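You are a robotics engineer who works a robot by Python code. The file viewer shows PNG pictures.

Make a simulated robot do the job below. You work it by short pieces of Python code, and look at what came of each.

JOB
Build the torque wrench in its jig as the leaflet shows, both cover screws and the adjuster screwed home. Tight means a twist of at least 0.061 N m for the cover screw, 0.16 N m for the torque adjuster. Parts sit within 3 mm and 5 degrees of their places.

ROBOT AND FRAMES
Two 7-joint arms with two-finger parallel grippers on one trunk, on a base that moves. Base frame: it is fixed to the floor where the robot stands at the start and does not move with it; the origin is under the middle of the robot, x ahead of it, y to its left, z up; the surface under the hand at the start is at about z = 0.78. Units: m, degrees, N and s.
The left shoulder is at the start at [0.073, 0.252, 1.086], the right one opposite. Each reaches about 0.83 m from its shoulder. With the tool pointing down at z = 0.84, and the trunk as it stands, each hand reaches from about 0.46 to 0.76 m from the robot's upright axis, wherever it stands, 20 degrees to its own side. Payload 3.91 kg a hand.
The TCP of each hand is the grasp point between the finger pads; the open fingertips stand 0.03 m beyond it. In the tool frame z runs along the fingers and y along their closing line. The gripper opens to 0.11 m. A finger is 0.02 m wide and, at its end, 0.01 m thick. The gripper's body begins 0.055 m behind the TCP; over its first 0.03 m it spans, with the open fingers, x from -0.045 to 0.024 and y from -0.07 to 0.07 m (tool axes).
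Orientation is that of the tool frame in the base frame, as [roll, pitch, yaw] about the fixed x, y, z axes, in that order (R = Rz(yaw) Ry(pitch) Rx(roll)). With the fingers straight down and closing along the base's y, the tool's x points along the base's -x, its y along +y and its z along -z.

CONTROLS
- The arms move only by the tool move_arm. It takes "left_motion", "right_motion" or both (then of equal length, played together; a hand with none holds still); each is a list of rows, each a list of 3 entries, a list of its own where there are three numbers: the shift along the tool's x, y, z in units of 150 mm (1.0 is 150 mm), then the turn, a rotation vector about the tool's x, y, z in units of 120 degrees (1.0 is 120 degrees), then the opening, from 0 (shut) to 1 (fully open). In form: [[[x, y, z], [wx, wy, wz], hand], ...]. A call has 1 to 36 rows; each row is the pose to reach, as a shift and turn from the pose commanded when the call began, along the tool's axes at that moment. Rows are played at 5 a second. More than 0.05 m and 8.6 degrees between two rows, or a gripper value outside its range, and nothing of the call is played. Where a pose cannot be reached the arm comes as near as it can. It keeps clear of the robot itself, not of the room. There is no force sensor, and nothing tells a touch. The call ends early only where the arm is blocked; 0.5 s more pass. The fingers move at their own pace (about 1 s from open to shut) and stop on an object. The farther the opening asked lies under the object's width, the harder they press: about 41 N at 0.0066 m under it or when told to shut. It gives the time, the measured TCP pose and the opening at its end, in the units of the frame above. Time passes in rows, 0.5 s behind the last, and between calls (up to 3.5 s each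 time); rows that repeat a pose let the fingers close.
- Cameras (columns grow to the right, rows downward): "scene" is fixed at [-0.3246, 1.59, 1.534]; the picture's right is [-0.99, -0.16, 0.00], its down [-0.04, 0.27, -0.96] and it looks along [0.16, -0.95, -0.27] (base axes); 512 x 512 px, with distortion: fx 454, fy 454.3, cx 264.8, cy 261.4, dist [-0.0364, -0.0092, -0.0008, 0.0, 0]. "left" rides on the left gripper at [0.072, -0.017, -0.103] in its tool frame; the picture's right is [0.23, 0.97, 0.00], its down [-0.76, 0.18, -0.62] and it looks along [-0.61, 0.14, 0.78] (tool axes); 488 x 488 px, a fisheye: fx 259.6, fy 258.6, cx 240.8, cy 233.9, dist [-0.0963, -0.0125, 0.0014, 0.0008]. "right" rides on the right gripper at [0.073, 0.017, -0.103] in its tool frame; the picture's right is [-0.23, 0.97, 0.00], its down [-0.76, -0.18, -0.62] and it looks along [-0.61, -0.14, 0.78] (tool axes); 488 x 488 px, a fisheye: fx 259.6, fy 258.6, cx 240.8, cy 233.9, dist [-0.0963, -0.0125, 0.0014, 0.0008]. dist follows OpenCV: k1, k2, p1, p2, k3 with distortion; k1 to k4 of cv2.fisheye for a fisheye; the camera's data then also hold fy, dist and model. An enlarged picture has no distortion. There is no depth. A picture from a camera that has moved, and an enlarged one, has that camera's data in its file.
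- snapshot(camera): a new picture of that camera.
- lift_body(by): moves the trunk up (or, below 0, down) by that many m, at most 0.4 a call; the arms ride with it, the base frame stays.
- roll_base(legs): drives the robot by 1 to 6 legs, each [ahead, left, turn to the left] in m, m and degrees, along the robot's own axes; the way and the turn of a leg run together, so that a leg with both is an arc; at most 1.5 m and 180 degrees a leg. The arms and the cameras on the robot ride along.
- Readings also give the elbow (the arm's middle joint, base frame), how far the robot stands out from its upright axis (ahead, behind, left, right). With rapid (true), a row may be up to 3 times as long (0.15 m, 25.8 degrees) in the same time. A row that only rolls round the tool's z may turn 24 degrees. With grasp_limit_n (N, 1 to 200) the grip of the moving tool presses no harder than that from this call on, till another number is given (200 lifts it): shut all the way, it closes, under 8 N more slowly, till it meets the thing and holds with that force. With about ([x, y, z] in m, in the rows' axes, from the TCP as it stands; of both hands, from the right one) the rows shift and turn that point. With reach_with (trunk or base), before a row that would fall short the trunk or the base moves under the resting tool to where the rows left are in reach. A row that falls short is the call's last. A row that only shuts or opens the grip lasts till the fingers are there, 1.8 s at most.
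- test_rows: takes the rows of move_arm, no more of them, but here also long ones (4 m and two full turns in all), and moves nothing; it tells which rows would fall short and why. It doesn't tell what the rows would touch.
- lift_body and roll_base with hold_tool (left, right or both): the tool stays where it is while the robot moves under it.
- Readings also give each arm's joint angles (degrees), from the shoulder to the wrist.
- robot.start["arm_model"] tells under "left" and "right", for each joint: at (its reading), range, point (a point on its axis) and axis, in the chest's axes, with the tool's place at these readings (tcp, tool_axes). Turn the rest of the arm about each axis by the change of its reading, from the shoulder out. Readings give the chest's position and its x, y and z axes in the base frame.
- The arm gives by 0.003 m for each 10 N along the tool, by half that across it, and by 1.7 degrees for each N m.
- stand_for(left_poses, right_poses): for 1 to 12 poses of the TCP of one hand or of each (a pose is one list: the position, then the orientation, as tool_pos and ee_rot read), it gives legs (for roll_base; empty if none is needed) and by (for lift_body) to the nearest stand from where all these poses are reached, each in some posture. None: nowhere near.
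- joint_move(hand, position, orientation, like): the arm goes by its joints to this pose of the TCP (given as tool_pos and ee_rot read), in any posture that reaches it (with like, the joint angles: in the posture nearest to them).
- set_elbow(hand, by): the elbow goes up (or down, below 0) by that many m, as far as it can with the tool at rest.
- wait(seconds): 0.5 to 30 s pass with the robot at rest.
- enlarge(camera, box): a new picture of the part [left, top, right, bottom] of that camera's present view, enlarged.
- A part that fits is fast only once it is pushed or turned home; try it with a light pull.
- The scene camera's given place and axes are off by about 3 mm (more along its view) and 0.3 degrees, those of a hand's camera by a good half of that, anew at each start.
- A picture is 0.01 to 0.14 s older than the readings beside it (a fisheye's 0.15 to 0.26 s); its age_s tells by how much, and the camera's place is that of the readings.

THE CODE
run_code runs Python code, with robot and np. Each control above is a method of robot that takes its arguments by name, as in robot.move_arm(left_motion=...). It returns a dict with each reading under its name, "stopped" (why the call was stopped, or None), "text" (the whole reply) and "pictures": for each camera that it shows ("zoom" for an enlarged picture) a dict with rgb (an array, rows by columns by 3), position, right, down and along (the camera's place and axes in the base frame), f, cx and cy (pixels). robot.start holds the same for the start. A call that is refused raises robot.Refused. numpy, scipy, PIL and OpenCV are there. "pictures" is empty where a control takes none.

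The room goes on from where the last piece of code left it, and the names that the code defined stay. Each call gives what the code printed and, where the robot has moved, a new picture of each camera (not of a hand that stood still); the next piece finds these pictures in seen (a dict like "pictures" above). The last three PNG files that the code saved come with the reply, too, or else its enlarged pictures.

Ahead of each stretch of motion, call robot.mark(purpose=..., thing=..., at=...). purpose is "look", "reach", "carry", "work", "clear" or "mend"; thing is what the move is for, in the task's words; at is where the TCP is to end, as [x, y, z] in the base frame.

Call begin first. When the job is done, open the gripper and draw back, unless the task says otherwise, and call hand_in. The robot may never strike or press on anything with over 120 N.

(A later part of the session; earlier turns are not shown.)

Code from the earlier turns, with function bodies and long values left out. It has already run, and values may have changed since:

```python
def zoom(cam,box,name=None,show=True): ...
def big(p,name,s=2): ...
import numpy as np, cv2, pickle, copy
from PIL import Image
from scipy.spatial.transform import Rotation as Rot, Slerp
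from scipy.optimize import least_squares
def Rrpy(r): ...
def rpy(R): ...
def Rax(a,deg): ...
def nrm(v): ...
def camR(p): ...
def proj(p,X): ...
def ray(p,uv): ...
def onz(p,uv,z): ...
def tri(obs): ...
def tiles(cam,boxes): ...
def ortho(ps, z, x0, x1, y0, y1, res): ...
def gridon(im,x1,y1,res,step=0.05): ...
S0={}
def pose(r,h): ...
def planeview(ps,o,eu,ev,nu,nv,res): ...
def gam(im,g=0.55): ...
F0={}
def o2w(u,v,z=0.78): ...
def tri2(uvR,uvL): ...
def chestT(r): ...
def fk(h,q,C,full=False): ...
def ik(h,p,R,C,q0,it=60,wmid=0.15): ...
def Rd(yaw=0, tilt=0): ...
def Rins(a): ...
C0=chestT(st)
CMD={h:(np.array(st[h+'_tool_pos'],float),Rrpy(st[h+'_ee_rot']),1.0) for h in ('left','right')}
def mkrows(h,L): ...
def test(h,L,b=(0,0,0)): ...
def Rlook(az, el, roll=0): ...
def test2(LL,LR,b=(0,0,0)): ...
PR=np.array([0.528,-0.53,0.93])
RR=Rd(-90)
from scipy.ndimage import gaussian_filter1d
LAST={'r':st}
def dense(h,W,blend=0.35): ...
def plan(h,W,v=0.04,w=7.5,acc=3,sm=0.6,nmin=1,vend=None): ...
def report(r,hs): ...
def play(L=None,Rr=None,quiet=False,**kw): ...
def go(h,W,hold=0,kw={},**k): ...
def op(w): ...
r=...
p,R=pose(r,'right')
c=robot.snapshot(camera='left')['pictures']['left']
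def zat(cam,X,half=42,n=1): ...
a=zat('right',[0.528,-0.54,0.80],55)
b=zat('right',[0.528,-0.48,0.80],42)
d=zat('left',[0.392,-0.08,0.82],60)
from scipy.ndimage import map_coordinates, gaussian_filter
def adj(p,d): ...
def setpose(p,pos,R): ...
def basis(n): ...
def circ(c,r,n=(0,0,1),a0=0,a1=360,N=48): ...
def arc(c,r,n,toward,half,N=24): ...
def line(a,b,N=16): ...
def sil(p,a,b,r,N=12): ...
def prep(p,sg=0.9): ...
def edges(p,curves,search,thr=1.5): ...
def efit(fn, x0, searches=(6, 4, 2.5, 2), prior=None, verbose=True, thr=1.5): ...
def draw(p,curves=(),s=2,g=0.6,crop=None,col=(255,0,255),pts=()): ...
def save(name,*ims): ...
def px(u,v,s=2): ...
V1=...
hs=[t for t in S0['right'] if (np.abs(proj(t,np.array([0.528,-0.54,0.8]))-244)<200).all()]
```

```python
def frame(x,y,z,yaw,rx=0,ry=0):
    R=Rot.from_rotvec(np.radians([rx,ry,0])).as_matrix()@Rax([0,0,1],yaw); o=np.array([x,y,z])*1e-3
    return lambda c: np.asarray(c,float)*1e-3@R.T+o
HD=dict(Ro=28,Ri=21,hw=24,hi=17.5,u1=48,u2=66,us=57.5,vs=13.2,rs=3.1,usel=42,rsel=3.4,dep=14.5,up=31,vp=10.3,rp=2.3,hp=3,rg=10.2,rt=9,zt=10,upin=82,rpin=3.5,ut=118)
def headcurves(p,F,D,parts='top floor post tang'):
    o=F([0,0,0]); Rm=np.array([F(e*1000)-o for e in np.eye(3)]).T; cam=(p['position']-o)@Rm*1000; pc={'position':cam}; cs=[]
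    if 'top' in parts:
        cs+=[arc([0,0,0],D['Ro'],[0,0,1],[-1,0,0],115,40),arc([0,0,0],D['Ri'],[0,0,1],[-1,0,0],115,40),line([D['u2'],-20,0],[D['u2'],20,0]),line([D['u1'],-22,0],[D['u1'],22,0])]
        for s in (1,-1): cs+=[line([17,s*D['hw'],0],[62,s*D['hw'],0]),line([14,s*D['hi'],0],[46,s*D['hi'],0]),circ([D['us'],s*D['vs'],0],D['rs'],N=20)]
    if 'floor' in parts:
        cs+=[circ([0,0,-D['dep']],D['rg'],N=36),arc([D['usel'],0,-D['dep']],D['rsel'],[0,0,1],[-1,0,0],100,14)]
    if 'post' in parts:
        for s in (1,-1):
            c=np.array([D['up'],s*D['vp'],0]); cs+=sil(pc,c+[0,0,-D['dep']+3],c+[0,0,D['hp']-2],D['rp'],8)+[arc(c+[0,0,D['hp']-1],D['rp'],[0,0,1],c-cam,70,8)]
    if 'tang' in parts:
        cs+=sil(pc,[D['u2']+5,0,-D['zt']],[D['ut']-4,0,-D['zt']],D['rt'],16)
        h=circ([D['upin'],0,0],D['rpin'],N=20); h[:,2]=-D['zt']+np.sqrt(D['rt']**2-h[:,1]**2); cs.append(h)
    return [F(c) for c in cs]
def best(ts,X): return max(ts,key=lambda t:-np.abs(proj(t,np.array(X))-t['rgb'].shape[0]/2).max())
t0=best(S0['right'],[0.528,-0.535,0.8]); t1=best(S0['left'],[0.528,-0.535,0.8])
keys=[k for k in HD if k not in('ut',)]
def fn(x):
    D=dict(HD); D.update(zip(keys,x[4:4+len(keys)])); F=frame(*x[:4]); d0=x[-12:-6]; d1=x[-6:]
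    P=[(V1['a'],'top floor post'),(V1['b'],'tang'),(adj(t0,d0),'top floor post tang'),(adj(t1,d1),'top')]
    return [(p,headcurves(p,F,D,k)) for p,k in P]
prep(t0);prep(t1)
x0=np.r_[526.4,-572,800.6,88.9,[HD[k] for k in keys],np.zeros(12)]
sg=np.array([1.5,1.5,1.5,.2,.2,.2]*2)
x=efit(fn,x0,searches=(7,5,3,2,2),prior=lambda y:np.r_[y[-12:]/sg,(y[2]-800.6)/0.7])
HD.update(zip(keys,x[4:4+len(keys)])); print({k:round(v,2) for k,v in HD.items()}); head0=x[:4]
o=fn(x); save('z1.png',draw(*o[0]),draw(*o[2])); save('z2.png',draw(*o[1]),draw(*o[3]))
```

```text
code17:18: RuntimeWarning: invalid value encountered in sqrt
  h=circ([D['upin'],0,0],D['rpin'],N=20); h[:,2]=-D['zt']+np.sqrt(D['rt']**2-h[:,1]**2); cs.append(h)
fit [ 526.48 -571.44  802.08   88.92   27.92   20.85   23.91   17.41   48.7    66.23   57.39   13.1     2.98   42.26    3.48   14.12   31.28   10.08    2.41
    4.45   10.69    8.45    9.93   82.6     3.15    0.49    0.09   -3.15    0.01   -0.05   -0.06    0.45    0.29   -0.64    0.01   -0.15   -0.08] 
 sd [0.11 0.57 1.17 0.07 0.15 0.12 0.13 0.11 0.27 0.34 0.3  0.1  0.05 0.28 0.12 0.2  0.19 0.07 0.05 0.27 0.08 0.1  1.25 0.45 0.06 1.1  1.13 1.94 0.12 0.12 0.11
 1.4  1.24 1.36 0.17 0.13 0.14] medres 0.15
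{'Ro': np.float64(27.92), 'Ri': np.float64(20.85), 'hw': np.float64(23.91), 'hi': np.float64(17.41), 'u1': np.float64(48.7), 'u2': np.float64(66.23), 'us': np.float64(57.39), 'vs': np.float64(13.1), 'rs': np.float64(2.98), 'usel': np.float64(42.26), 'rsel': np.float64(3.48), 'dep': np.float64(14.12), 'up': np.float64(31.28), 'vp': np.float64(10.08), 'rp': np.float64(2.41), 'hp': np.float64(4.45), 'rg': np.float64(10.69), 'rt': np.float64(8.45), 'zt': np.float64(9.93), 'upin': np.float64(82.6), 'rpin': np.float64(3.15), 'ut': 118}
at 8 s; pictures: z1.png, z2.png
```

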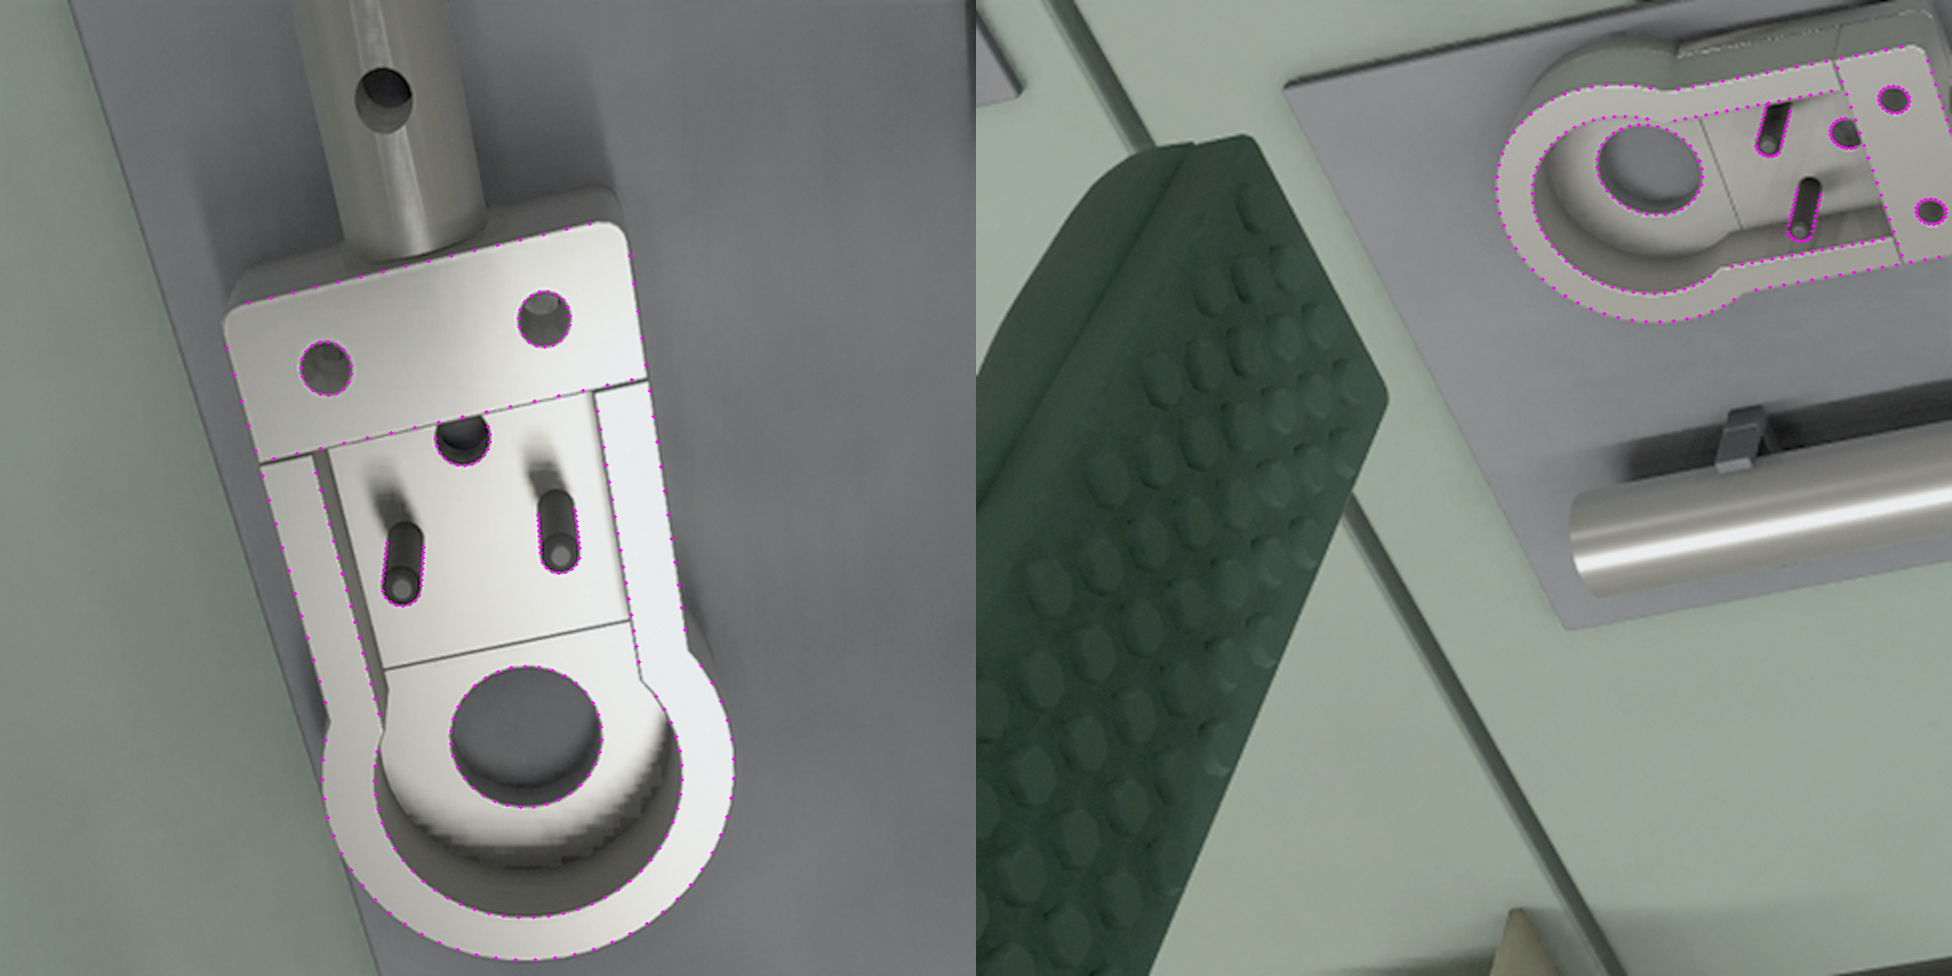

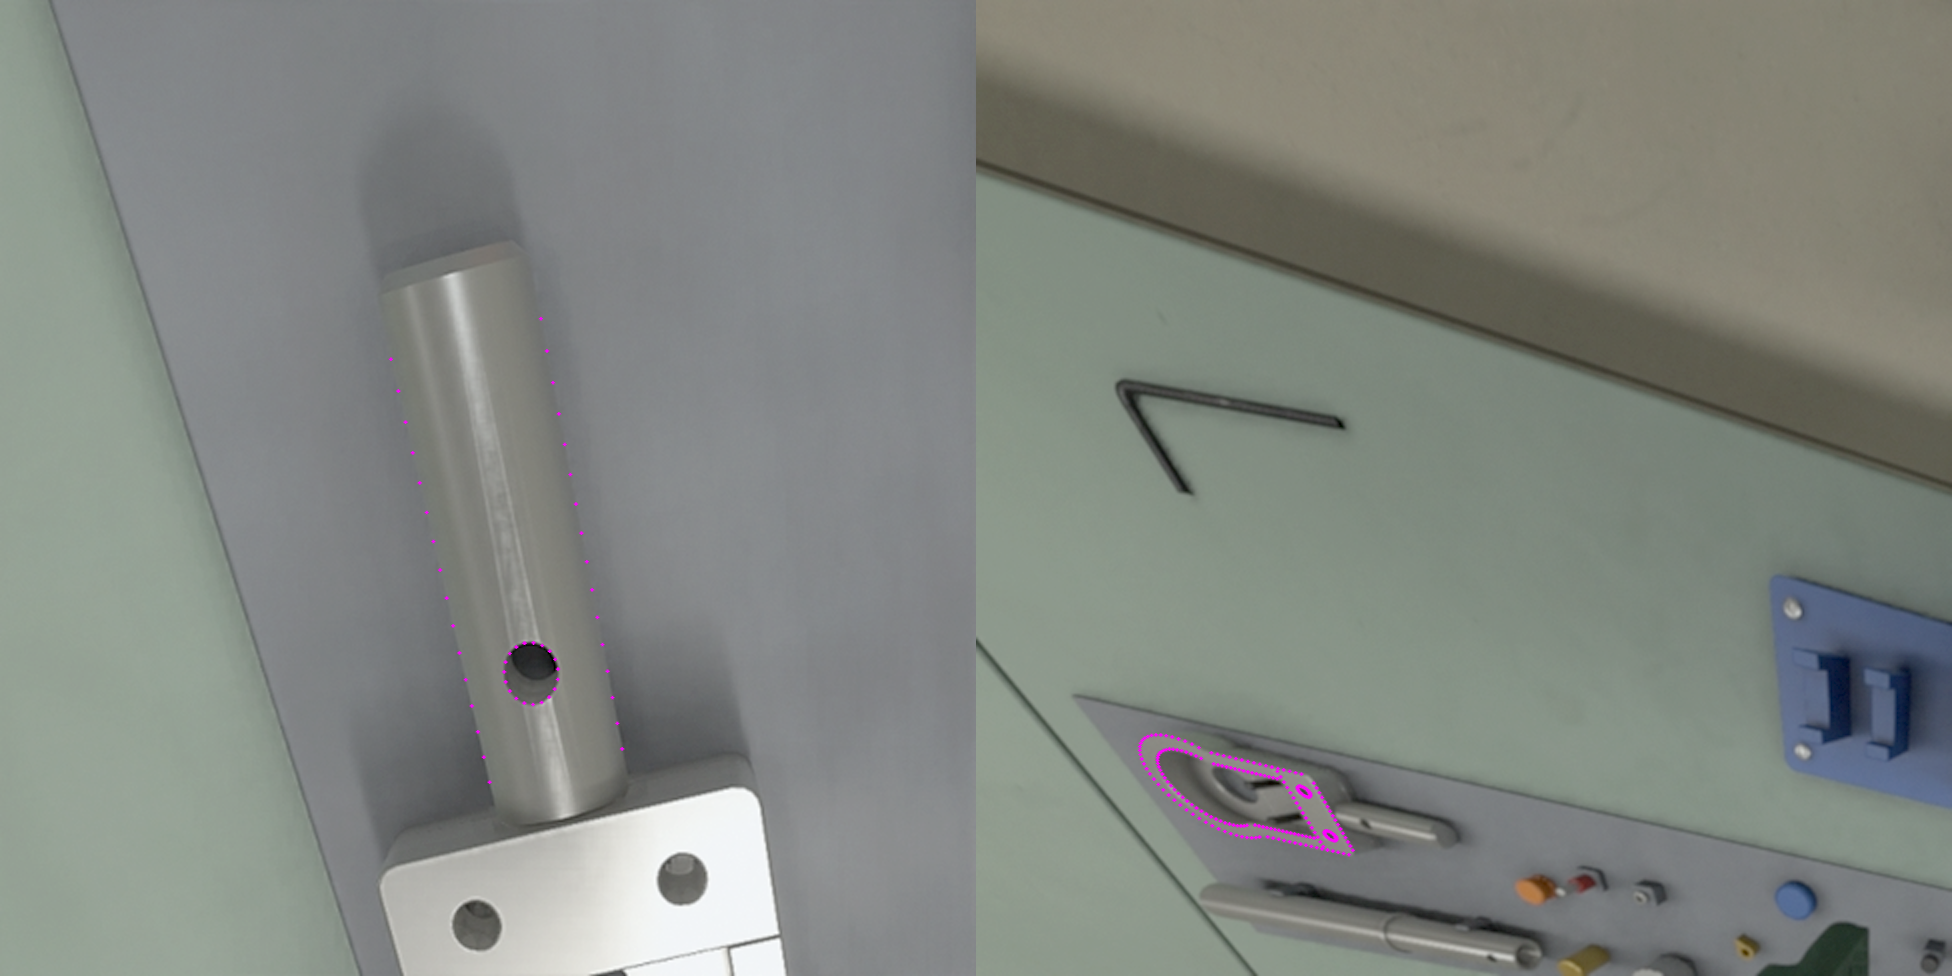

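```python
JD=dict(rh=12,vi=24.7,vo=31.7,ra=17,rb=60,hr=7,sa=-34.8,sb=-28.8,sv=14.5,s1a=102,s1b=112,s2a=136,s2b=146,svi=13,svo=19,sh=10,sz=-3,bu1=-35,bu2=63,bv=35,zb=-38.5,bo1=-52,bo2=164,bov=33.5,rbo=1.8)
def rect(u0,u1,v0,v1,z,m=1.0,N=8):
    return [line([u0+m,v0,z],[u1-m,v0,z],N),line([u0+m,v1,z],[u1-m,v1,z],N),line([u0,v0+m,z],[u0,v1-m,z],N),line([u1,v0+m,z],[u1,v1-m,z],N)]
def jigcurves(p,F,D,parts='hole rail stop sad block'):
    cs=[]
    if 'hole' in parts: cs+=[circ([0,0,0],D['rh'],N=40)]
    for s in (1,-1):
        lo,hi=sorted((s*D['vi'],s*D['vo']))
        if 'rail' in parts: cs+=rect(D['ra'],D['rb'],lo,hi,D['hr'])
        lo,hi=sorted((s*D['svi'],s*D['svo']))
        if 'sad' in parts: cs+=rect(D['s1a'],D['s1b'],lo,hi,D['sh'],N=5)+rect(D['s2a'],D['s2b'],lo,hi,D['sh'],N=5)
    if 'stop' in parts: cs+=rect(D['sa'],D['sb'],-D['sv'],D['sv'],D['hr'])
    if 'floor' in parts:
        for k in ('s1a','s1b','s2a','s2b'): cs.append(line([D[k],-9,D['sz']],[D[k],9,D['sz']],8))
    if 'block' in parts: cs+=[line([D['bu2'],-20,0],[D['bu2'],20,0]),line([-30,D['bv'],0],[12,D['bv'],0]),line([-30,-D['bv'],0],[12,-D['bv'],0])]
    return [F(c) for c in cs]
V1['jigL']=[zat('left',[0.392,-0.07,0.826],50,3),zat('left',[0.392,-0.17,0.83],42,3)]
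Fj=frame(391.8,-50.5,826.3,-89.7)
jl0=best(S0['left'],[0.392,-0.07,0.826]); jl1=best(S0['left'],[0.392,-0.175,0.83]); jr0=best(S0['right'],[0.392,-0.08,0.826]); jr1=best(S0['right'],[0.392,-0.175,0.83])
JP=[jl0,jl1,jr0,jr1]+V1['jigL']
ims=[draw(p,jigcurves(p,Fj,JD,'hole rail stop sad block floor')) for p in JP]
save('z1.png',*ims[:2]);save('z2.png',*ims[2:4]);save('z3.png',*ims[4:])
```

```text
at 8 s; pictures: z1.png, z2.png, z3.png
```

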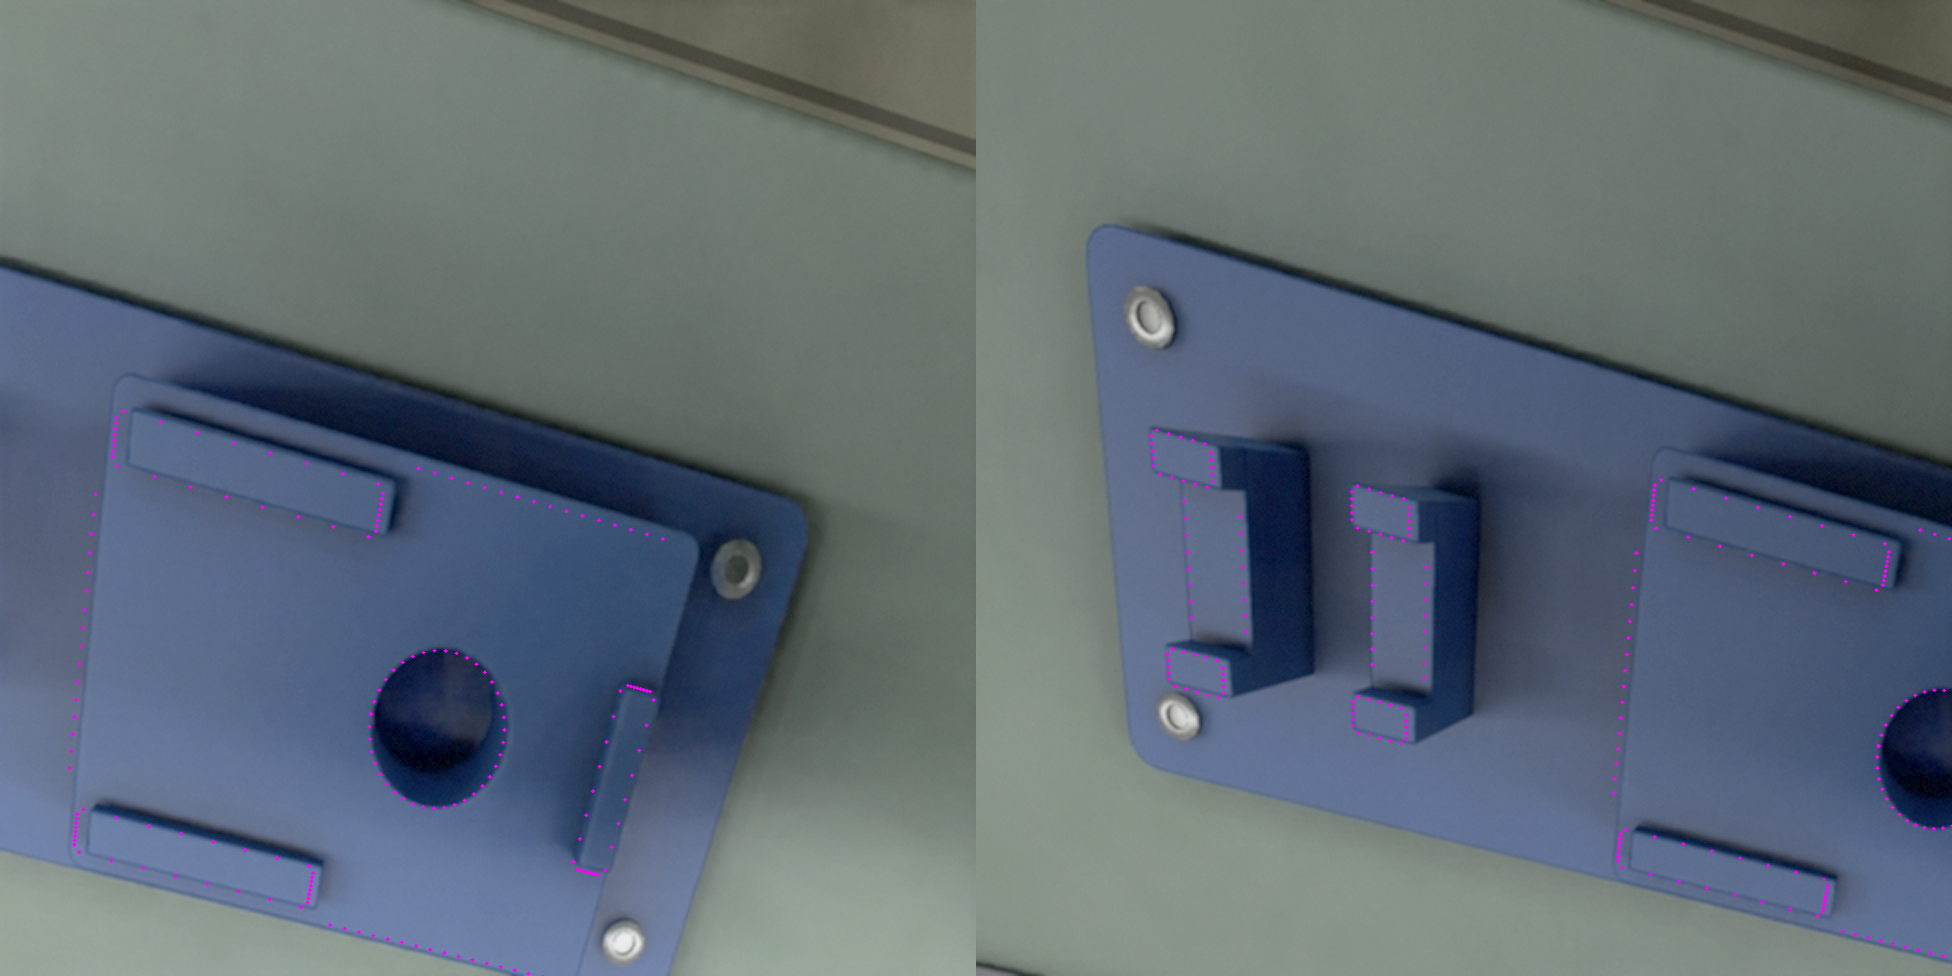

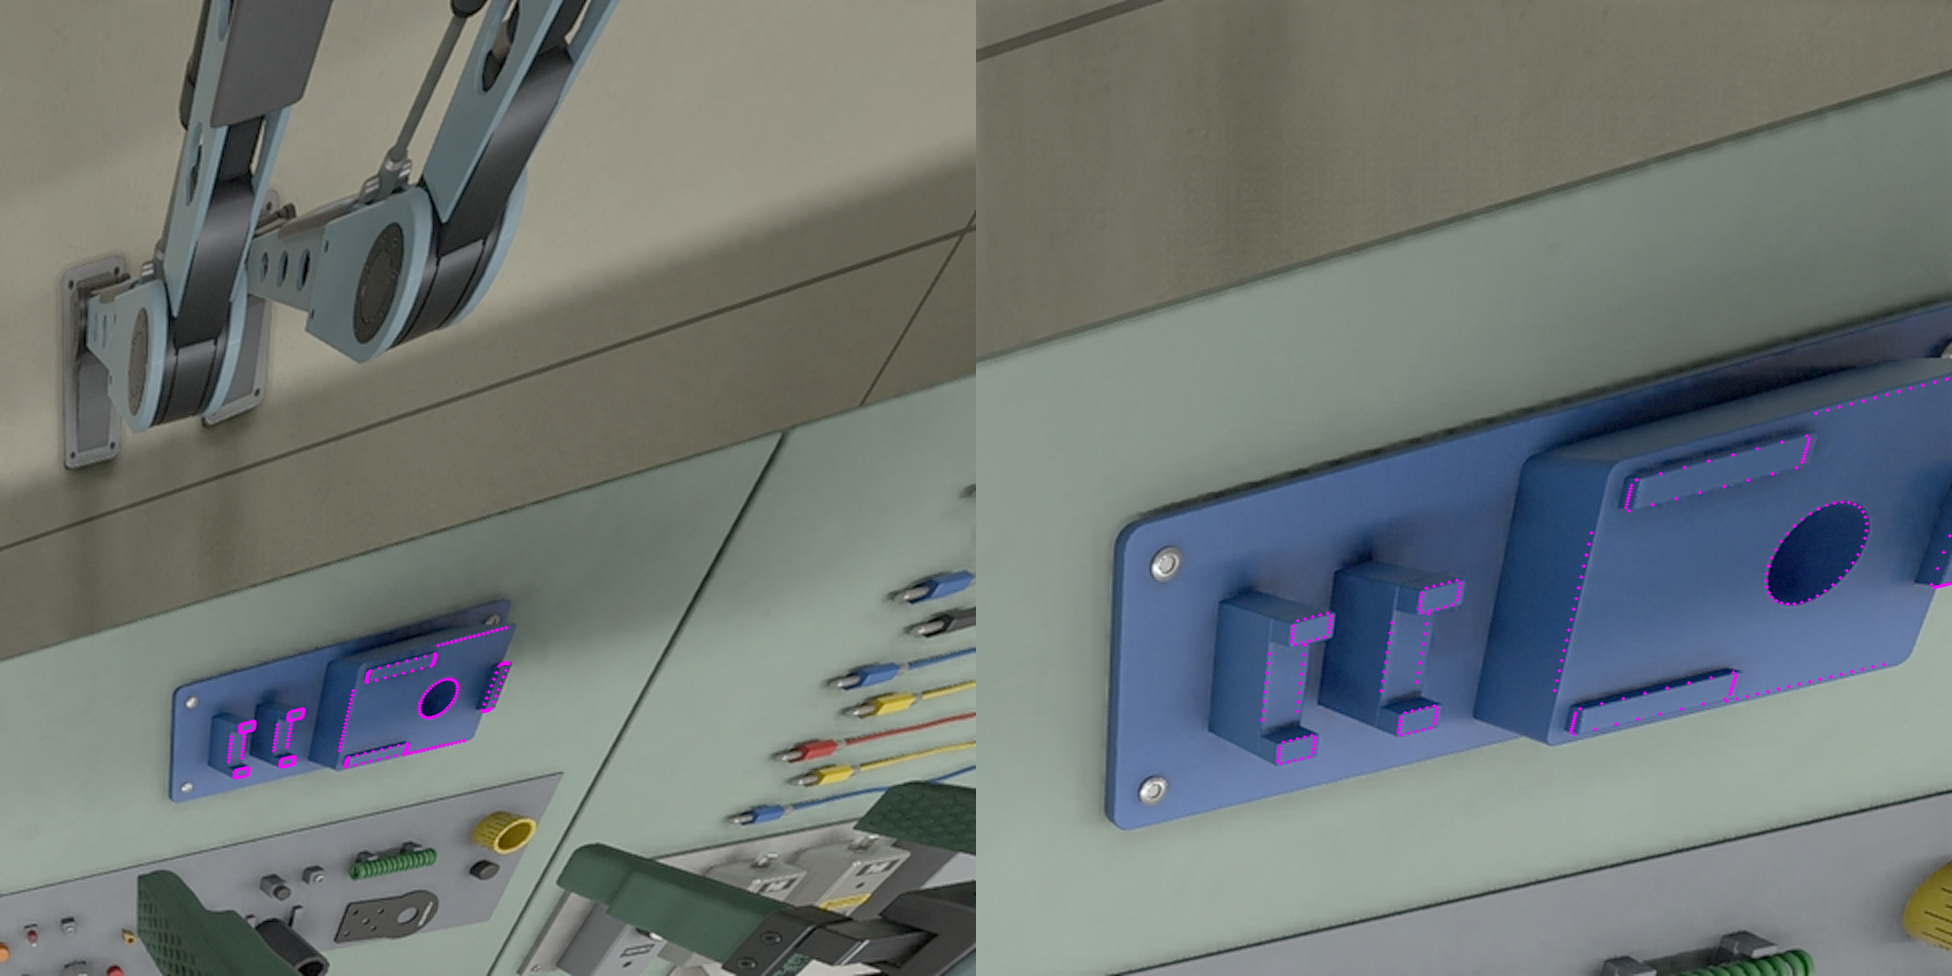

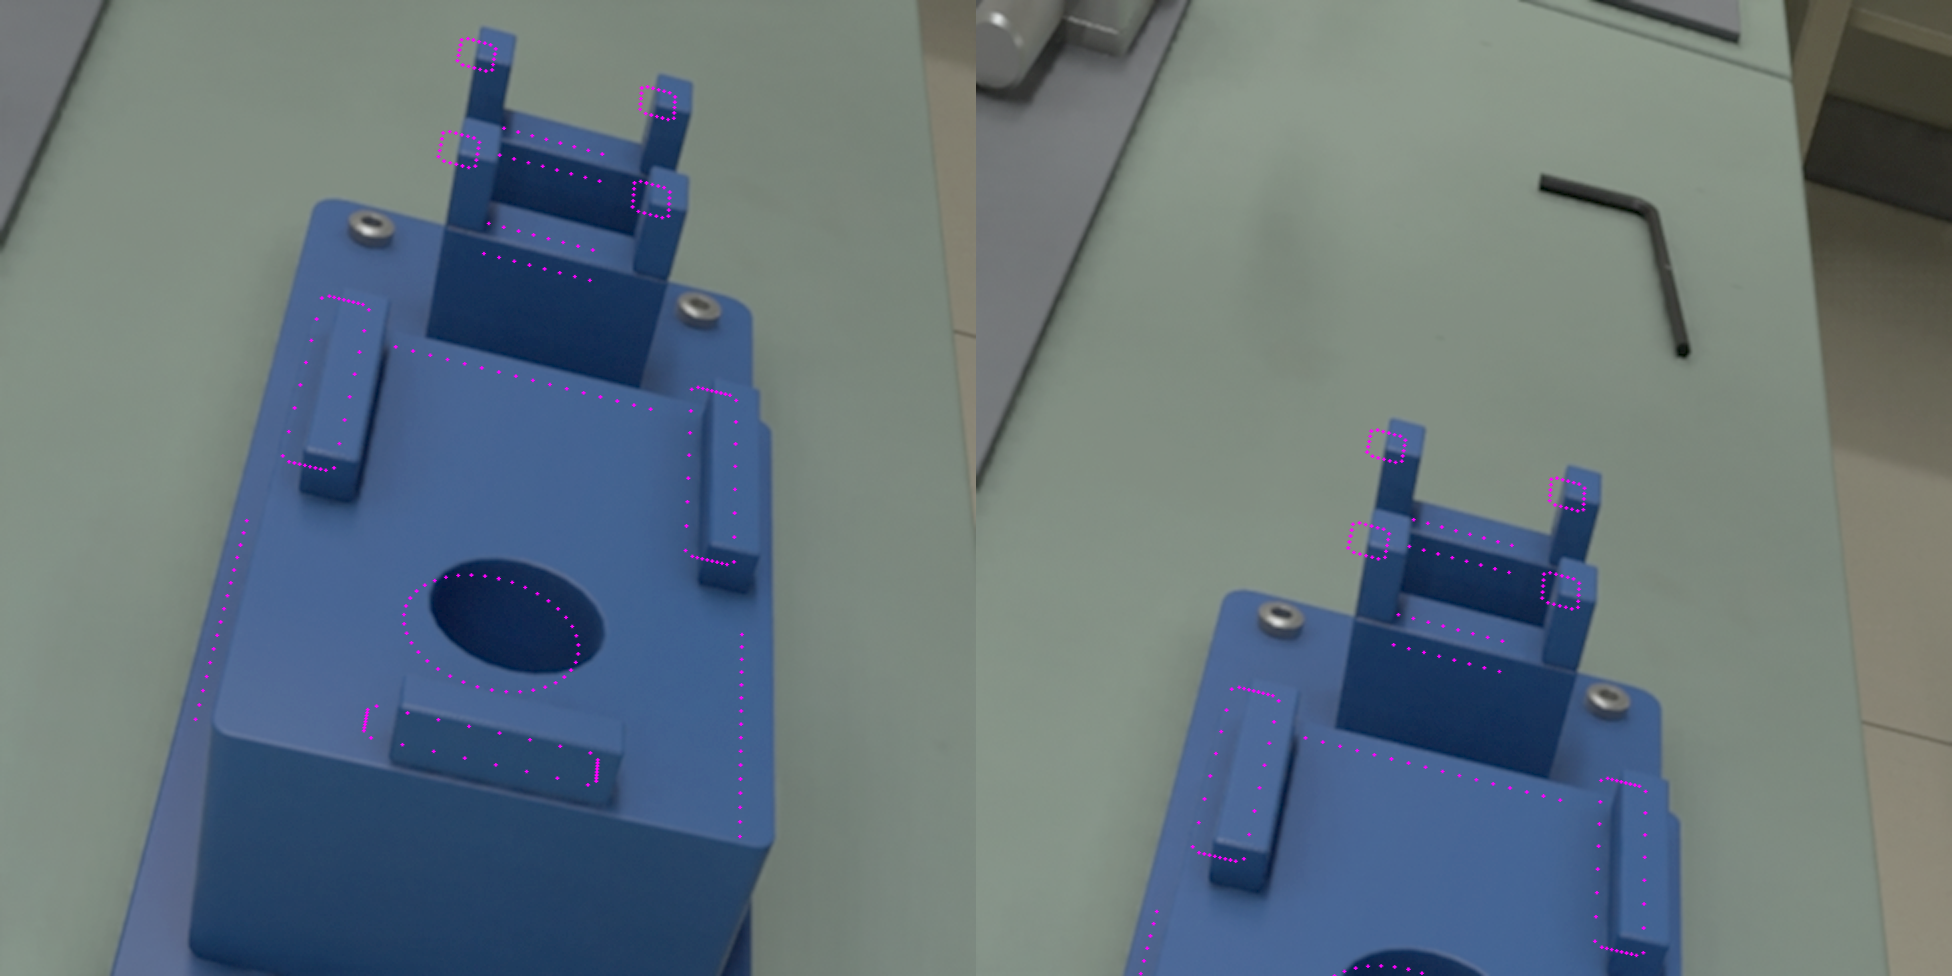

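```python
def orth(M): U,_,Vt=np.linalg.svd(M); return U@Vt
MN={'left':(np.array([0.072,-0.017,-0.103]),orth(np.array([[0.2264,-0.7626,-0.606],[0.974,0.1768,0.1413],[0,-0.6222,0.7828]]))),
    'right':(np.array([0.0725,0.017,-0.1035]),orth(np.array([[-0.2264,-0.7614,-0.607],[0.974,-0.1768,-0.1413],[0,-0.6235,0.7818]])))}
def mounted(h,d): # d: mm, deg in tool axes
    return MN[h][0]+np.array(d[:3])*1e-3, Rot.from_rotvec(np.radians(d[3:6])).as_matrix()@MN[h][1]
def fingcurves(s,w,dl=0,hw=10,zt=30):
    y=s*(w/2+dl)
    return [c*1e-3 for c in (line([-hw,y,-8],[-hw,y,zt-2],30),line([-hw+2,y,zt],[hw-2,y,zt],20),line([hw,y+s*0.8,zt],[hw,y+s*2.5,zt],6))]
FP={'left':F0['left'],'right':V1['fing']}
for p in FP['left']+FP['right']: prep(p)
MC={}
for h,init in (('left',[0,-1.8,0,0,0,0,0]),('right',[0,0,1.5,0,0,0,0])):
    def fn(x): return [(setpose(FP[h][i],*mounted(h,x[:6])),fingcurves(s,110,x[6])) for i,s in enumerate((-1,1))]
    x=efit(fn,init,searches=(12,8,5,3,2),prior=lambda y:y/np.array([2,2,2,.2,.2,.2,.5])); MC[h]=x
    save('z1.png' if h=='left' else 'z2.png',*[draw(*o,s=4,crop=(o[1][1][10],120)) for o in fn(x)])
```

```text
fit [ 2.93 -1.87 -4.41  0.06  0.13  0.04  2.26] 
 sd [0.81 0.53 1.11 0.11 0.17 0.11 0.48] medres 0.19
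fit [ 2.42  0.57 -3.3   0.04  0.09 -0.01  2.04] 
 sd [0.74 0.48 0.98 0.1  0.15 0.1  0.42] medres 0.09
at 8 s; pictures: z1.png, z2.png
```

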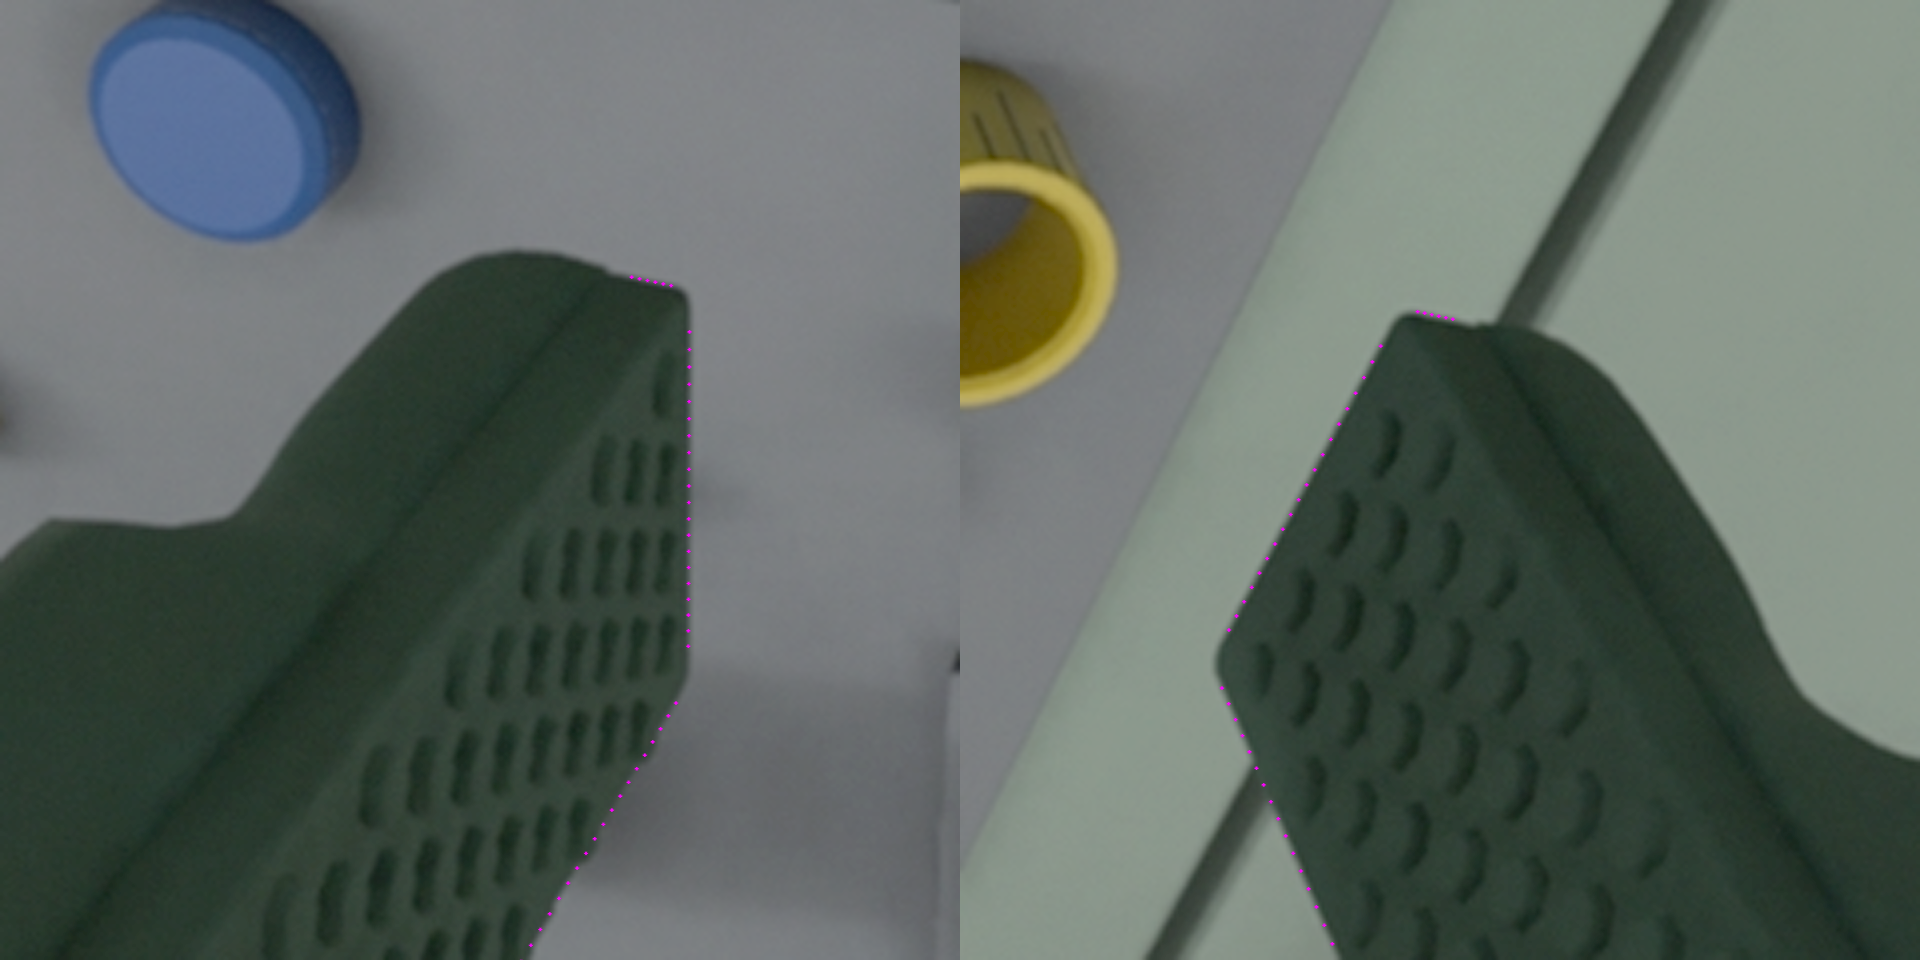

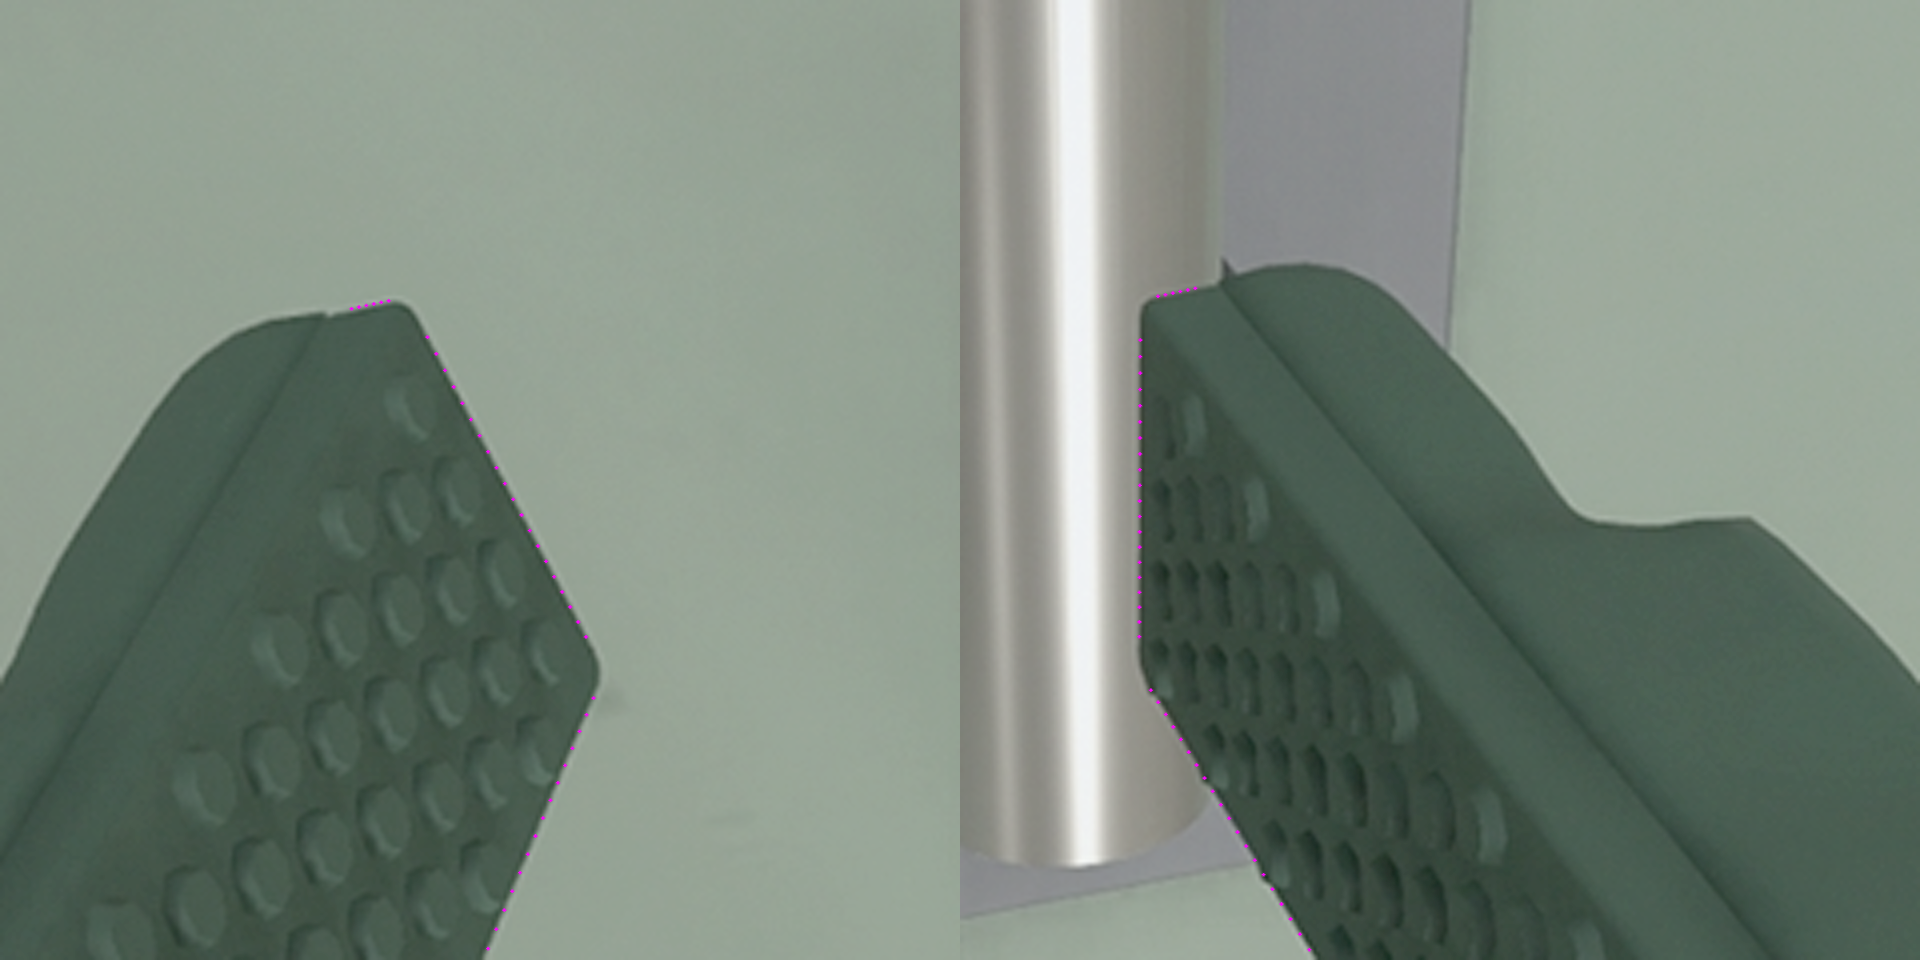

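```python
MC['right']=np.array([0,0.3,0,0,0,0,0.5]); MC['left']=np.array([0,-2.3,0,0,0,0,0.5])
def campose(h,P=None):
    p,R=(CMD[h][:2] if P is None else P); mp,mR=mounted(h,MC[h]); return p+R@mp,R@mR
def cp(p,h,P=None): return setpose(p,*campose(h,P))
def fingpics(h,w):
    c=robot.snapshot(camera=h)['pictures'][h]; c=setpose(c,*mounted(h,MC[h])); out=[]
    for s in (-1,1):
        u,v=proj(c,np.array([0,s*w/2000,0.018])).round().astype(int); out.append(zoom(h,[u-42,v-42,u+42,v+42]))
    return out
FING=[(V1['fing'],110.0)]
G=np.array([0.5265,-0.5339,0.8227]); RG=Rd(-91.08)
robot.mark(purpose='reach',thing='wrench head',at=G.tolist())
go('right',[(G+[0,0,0.03],RG,op(0.066)),(G,RG,op(0.066),0.02)])
w=LAST['r']['right_gripper_width']*1000
FING.append((fingpics('right',w),w))
V2={'P':CMD['right'][:2],'a':zat('right',[0.5265,-0.52,0.80],70),'b':zat('right',[0.5265,-0.56,0.80],70),'r':LAST['r']}
F=frame(525.8,-570.9,801.2,88.92)
save('z1.png',*[draw(cp(V2[k],'right'),headcurves(cp(V2[k],'right'),F,HD)) for k in 'ab'])
```

```text
right t=9.5 [ 0.5255 -0.5356  0.8222] [180.0, 0.1, 89.2] err mm [-1.  -1.7 -0.5] deg [-0.1   0.    0.28] w 0.0661 q [ 95  67 -66  77  81 -88  99]
at 9 s; pictures: scene, right, z1.png
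```

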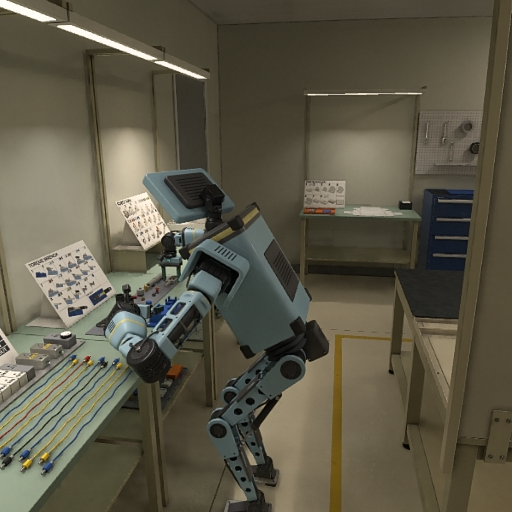

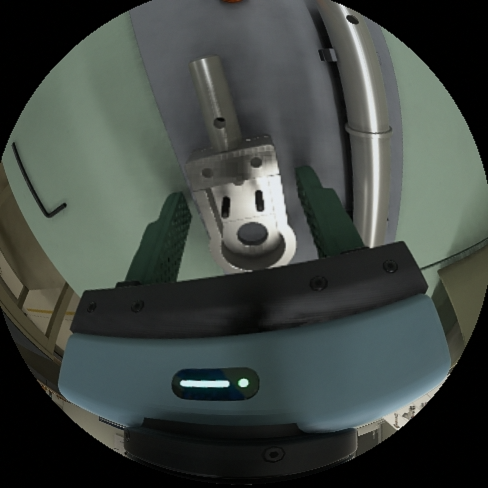

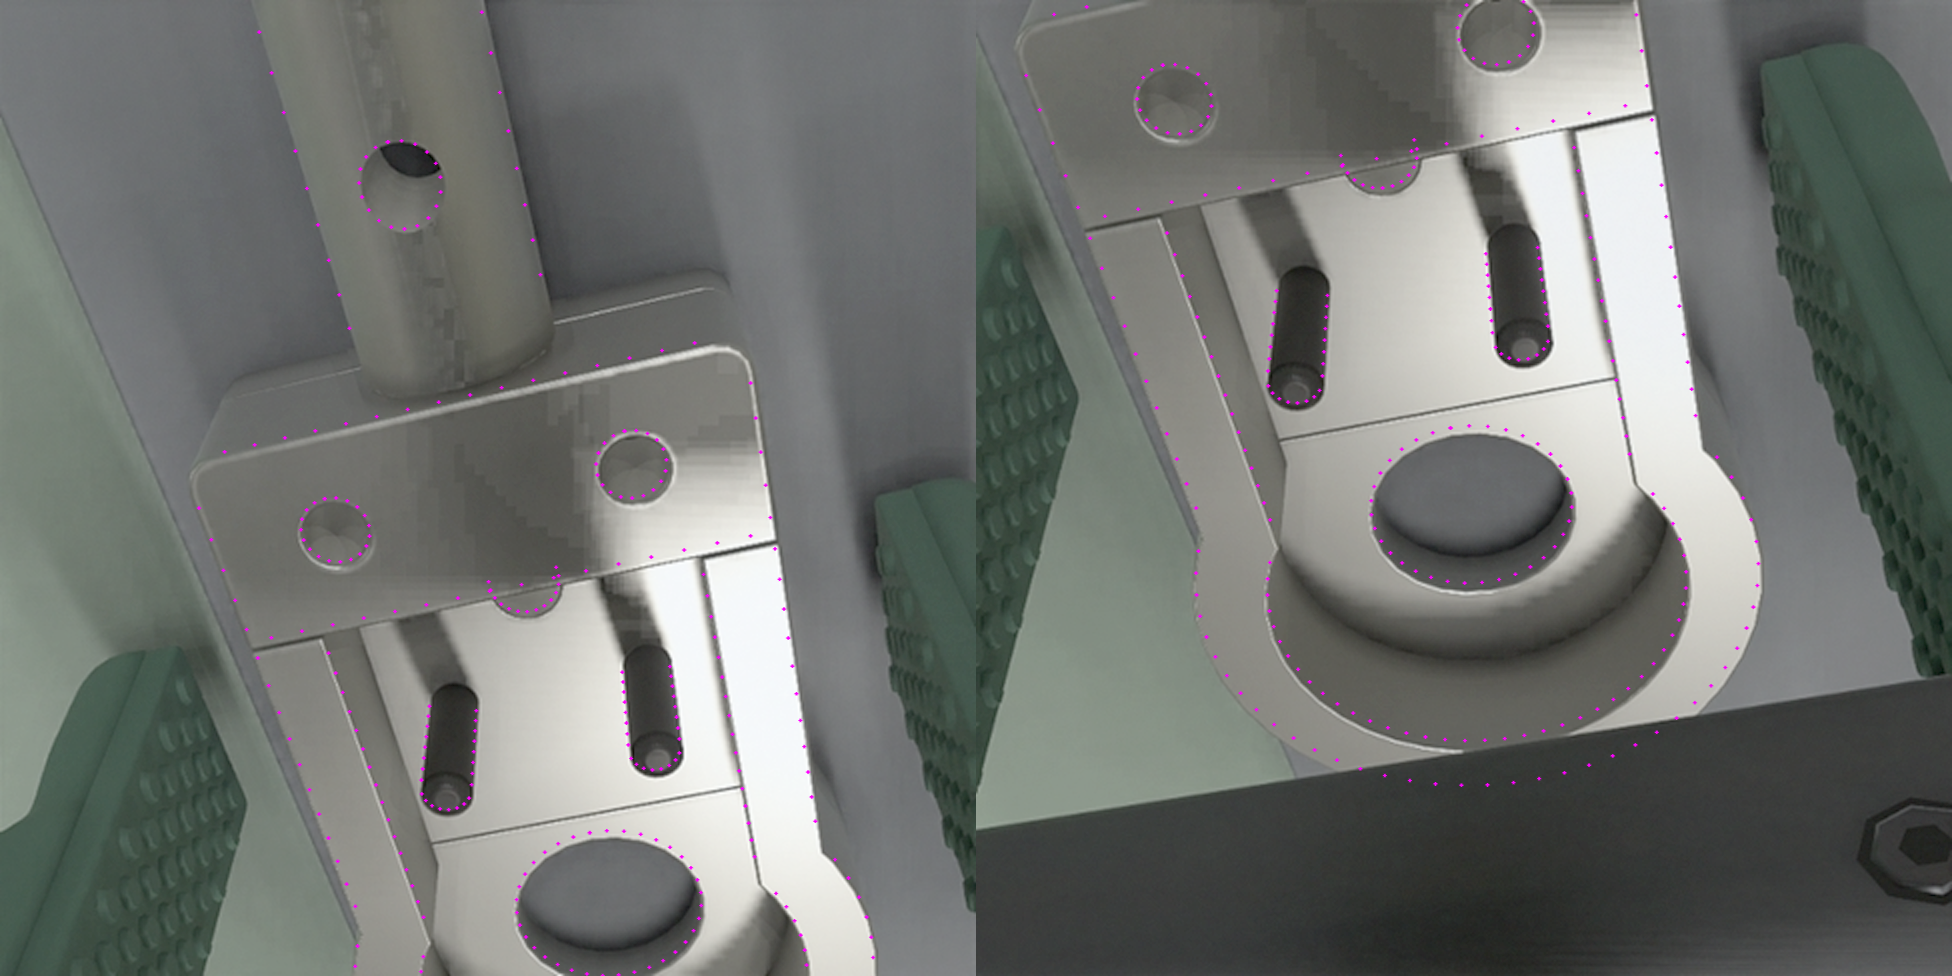

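```python
def calfing(h,FING,x0,show=None):
    for ps,w in FING:
        for p in ps: prep(p)
    def fn(x): return [(setpose(ps[i],*mounted(h,x[:6])),fingcurves(s,w,x[6],x[7],30)) for ps,w in FING for i,s in enumerate((-1,1))]
    x=efit(fn,x0,searches=(12,8,5,3,2),prior=lambda y:(y-np.r_[np.zeros(6),0.5,9.7])/np.array([2,2,2,.2,.2,.2,1,.5]))
    if show: save(show,*[draw(*o,s=3,crop=(o[1][1][10],120)) for o in fn(x)[-2:]])
    return x
xf=calfing('right',FING,[0,0.3,0,0,0,0,0.5,9.7],'z1.png')
for k in 'ab': prep(V2[k])
P1=(PR,RR)
keys=[k for k in HD if k not in('ut',)]
def fn(x):
    D=dict(HD); D.update(zip(keys,x[4:4+len(keys)])); F=frame(*x[:4]); d0=x[-18:-12]; d1=x[-12:-6]; d2=x[-6:]
    P=[(adj(cp(V1['a'],'right',P1),d1),'top floor post'),(adj(cp(V1['b'],'right',P1),d1),'tang'),(adj(t0,d0),'top floor post'),(adj(cp(V2['a'],'right',V2['P']),d2),'top post tang'),(adj(cp(V2['b'],'right',V2['P']),d2),'top floor post')]
    return [(p,headcurves(p,F,D,k)) for p,k in P]
x0=np.r_[525.8,-570.9,801.2,88.92,[HD[k] for k in keys],np.zeros(18)]
sg=np.array([1.5,1.5,1.5,.2,.2,.2]+[.3,.3,.3,.1,.1,.1]*2)
x=efit(fn,x0,searches=(7,5,3,2,2),prior=lambda y:y[-18:]/sg)
HD.update(zip(keys,x[4:4+len(keys)])); print({k:round(float(v),2) for k,v in HD.items()}); head0=x[:4]
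o=fn(x); save('z2.png',draw(*o[3]),draw(*o[4]))
```

```text
fit [0.7  0.36 0.3  0.09 0.   0.06 0.59 9.68] 
 sd [0.28 0.2  0.26 0.06 0.13 0.05 0.05 0.04] medres 0.06
fit [ 526.06 -569.72  804.01   88.82   27.56   20.61   23.61   17.22   48.09   65.52   56.78   12.93    2.99   41.75    3.48   13.96   31.      9.96    2.41
    4.33   10.59    8.36    9.65   81.73    3.14    0.44    0.32    0.18    0.02   -0.01    0.01    0.03   -0.08   -0.09    0.03   -0.03    0.04   -0.05
    0.09    0.11    0.01   -0.01   -0.1 ] 
 sd [0.31 0.48 0.66 0.08 0.1  0.08 0.09 0.07 0.17 0.23 0.2  0.06 0.03 0.23 0.11 0.12 0.14 0.04 0.02 0.15 0.05 0.05 0.39 0.29 0.04 1.1  1.13 1.24 0.12 0.12 0.12
 0.26 0.27 0.26 0.07 0.07 0.08 0.26 0.27 0.27 0.08 0.08 0.08] medres 0.12
{'Ro': 27.56, 'Ri': 20.61, 'hw': 23.61, 'hi': 17.22, 'u1': 48.09, 'u2': 65.52, 'us': 56.78, 'vs': 12.93, 'rs': 2.99, 'usel': 41.75, 'rsel': 3.48, 'dep': 13.96, 'up': 31.0, 'vp': 9.96, 'rp': 2.41, 'hp': 4.33, 'rg': 10.59, 'rt': 8.36, 'zt': 9.65, 'upin': 81.73, 'rpin': 3.14, 'ut': 118.0}
at 9 s; pictures: z1.png, z2.png
```

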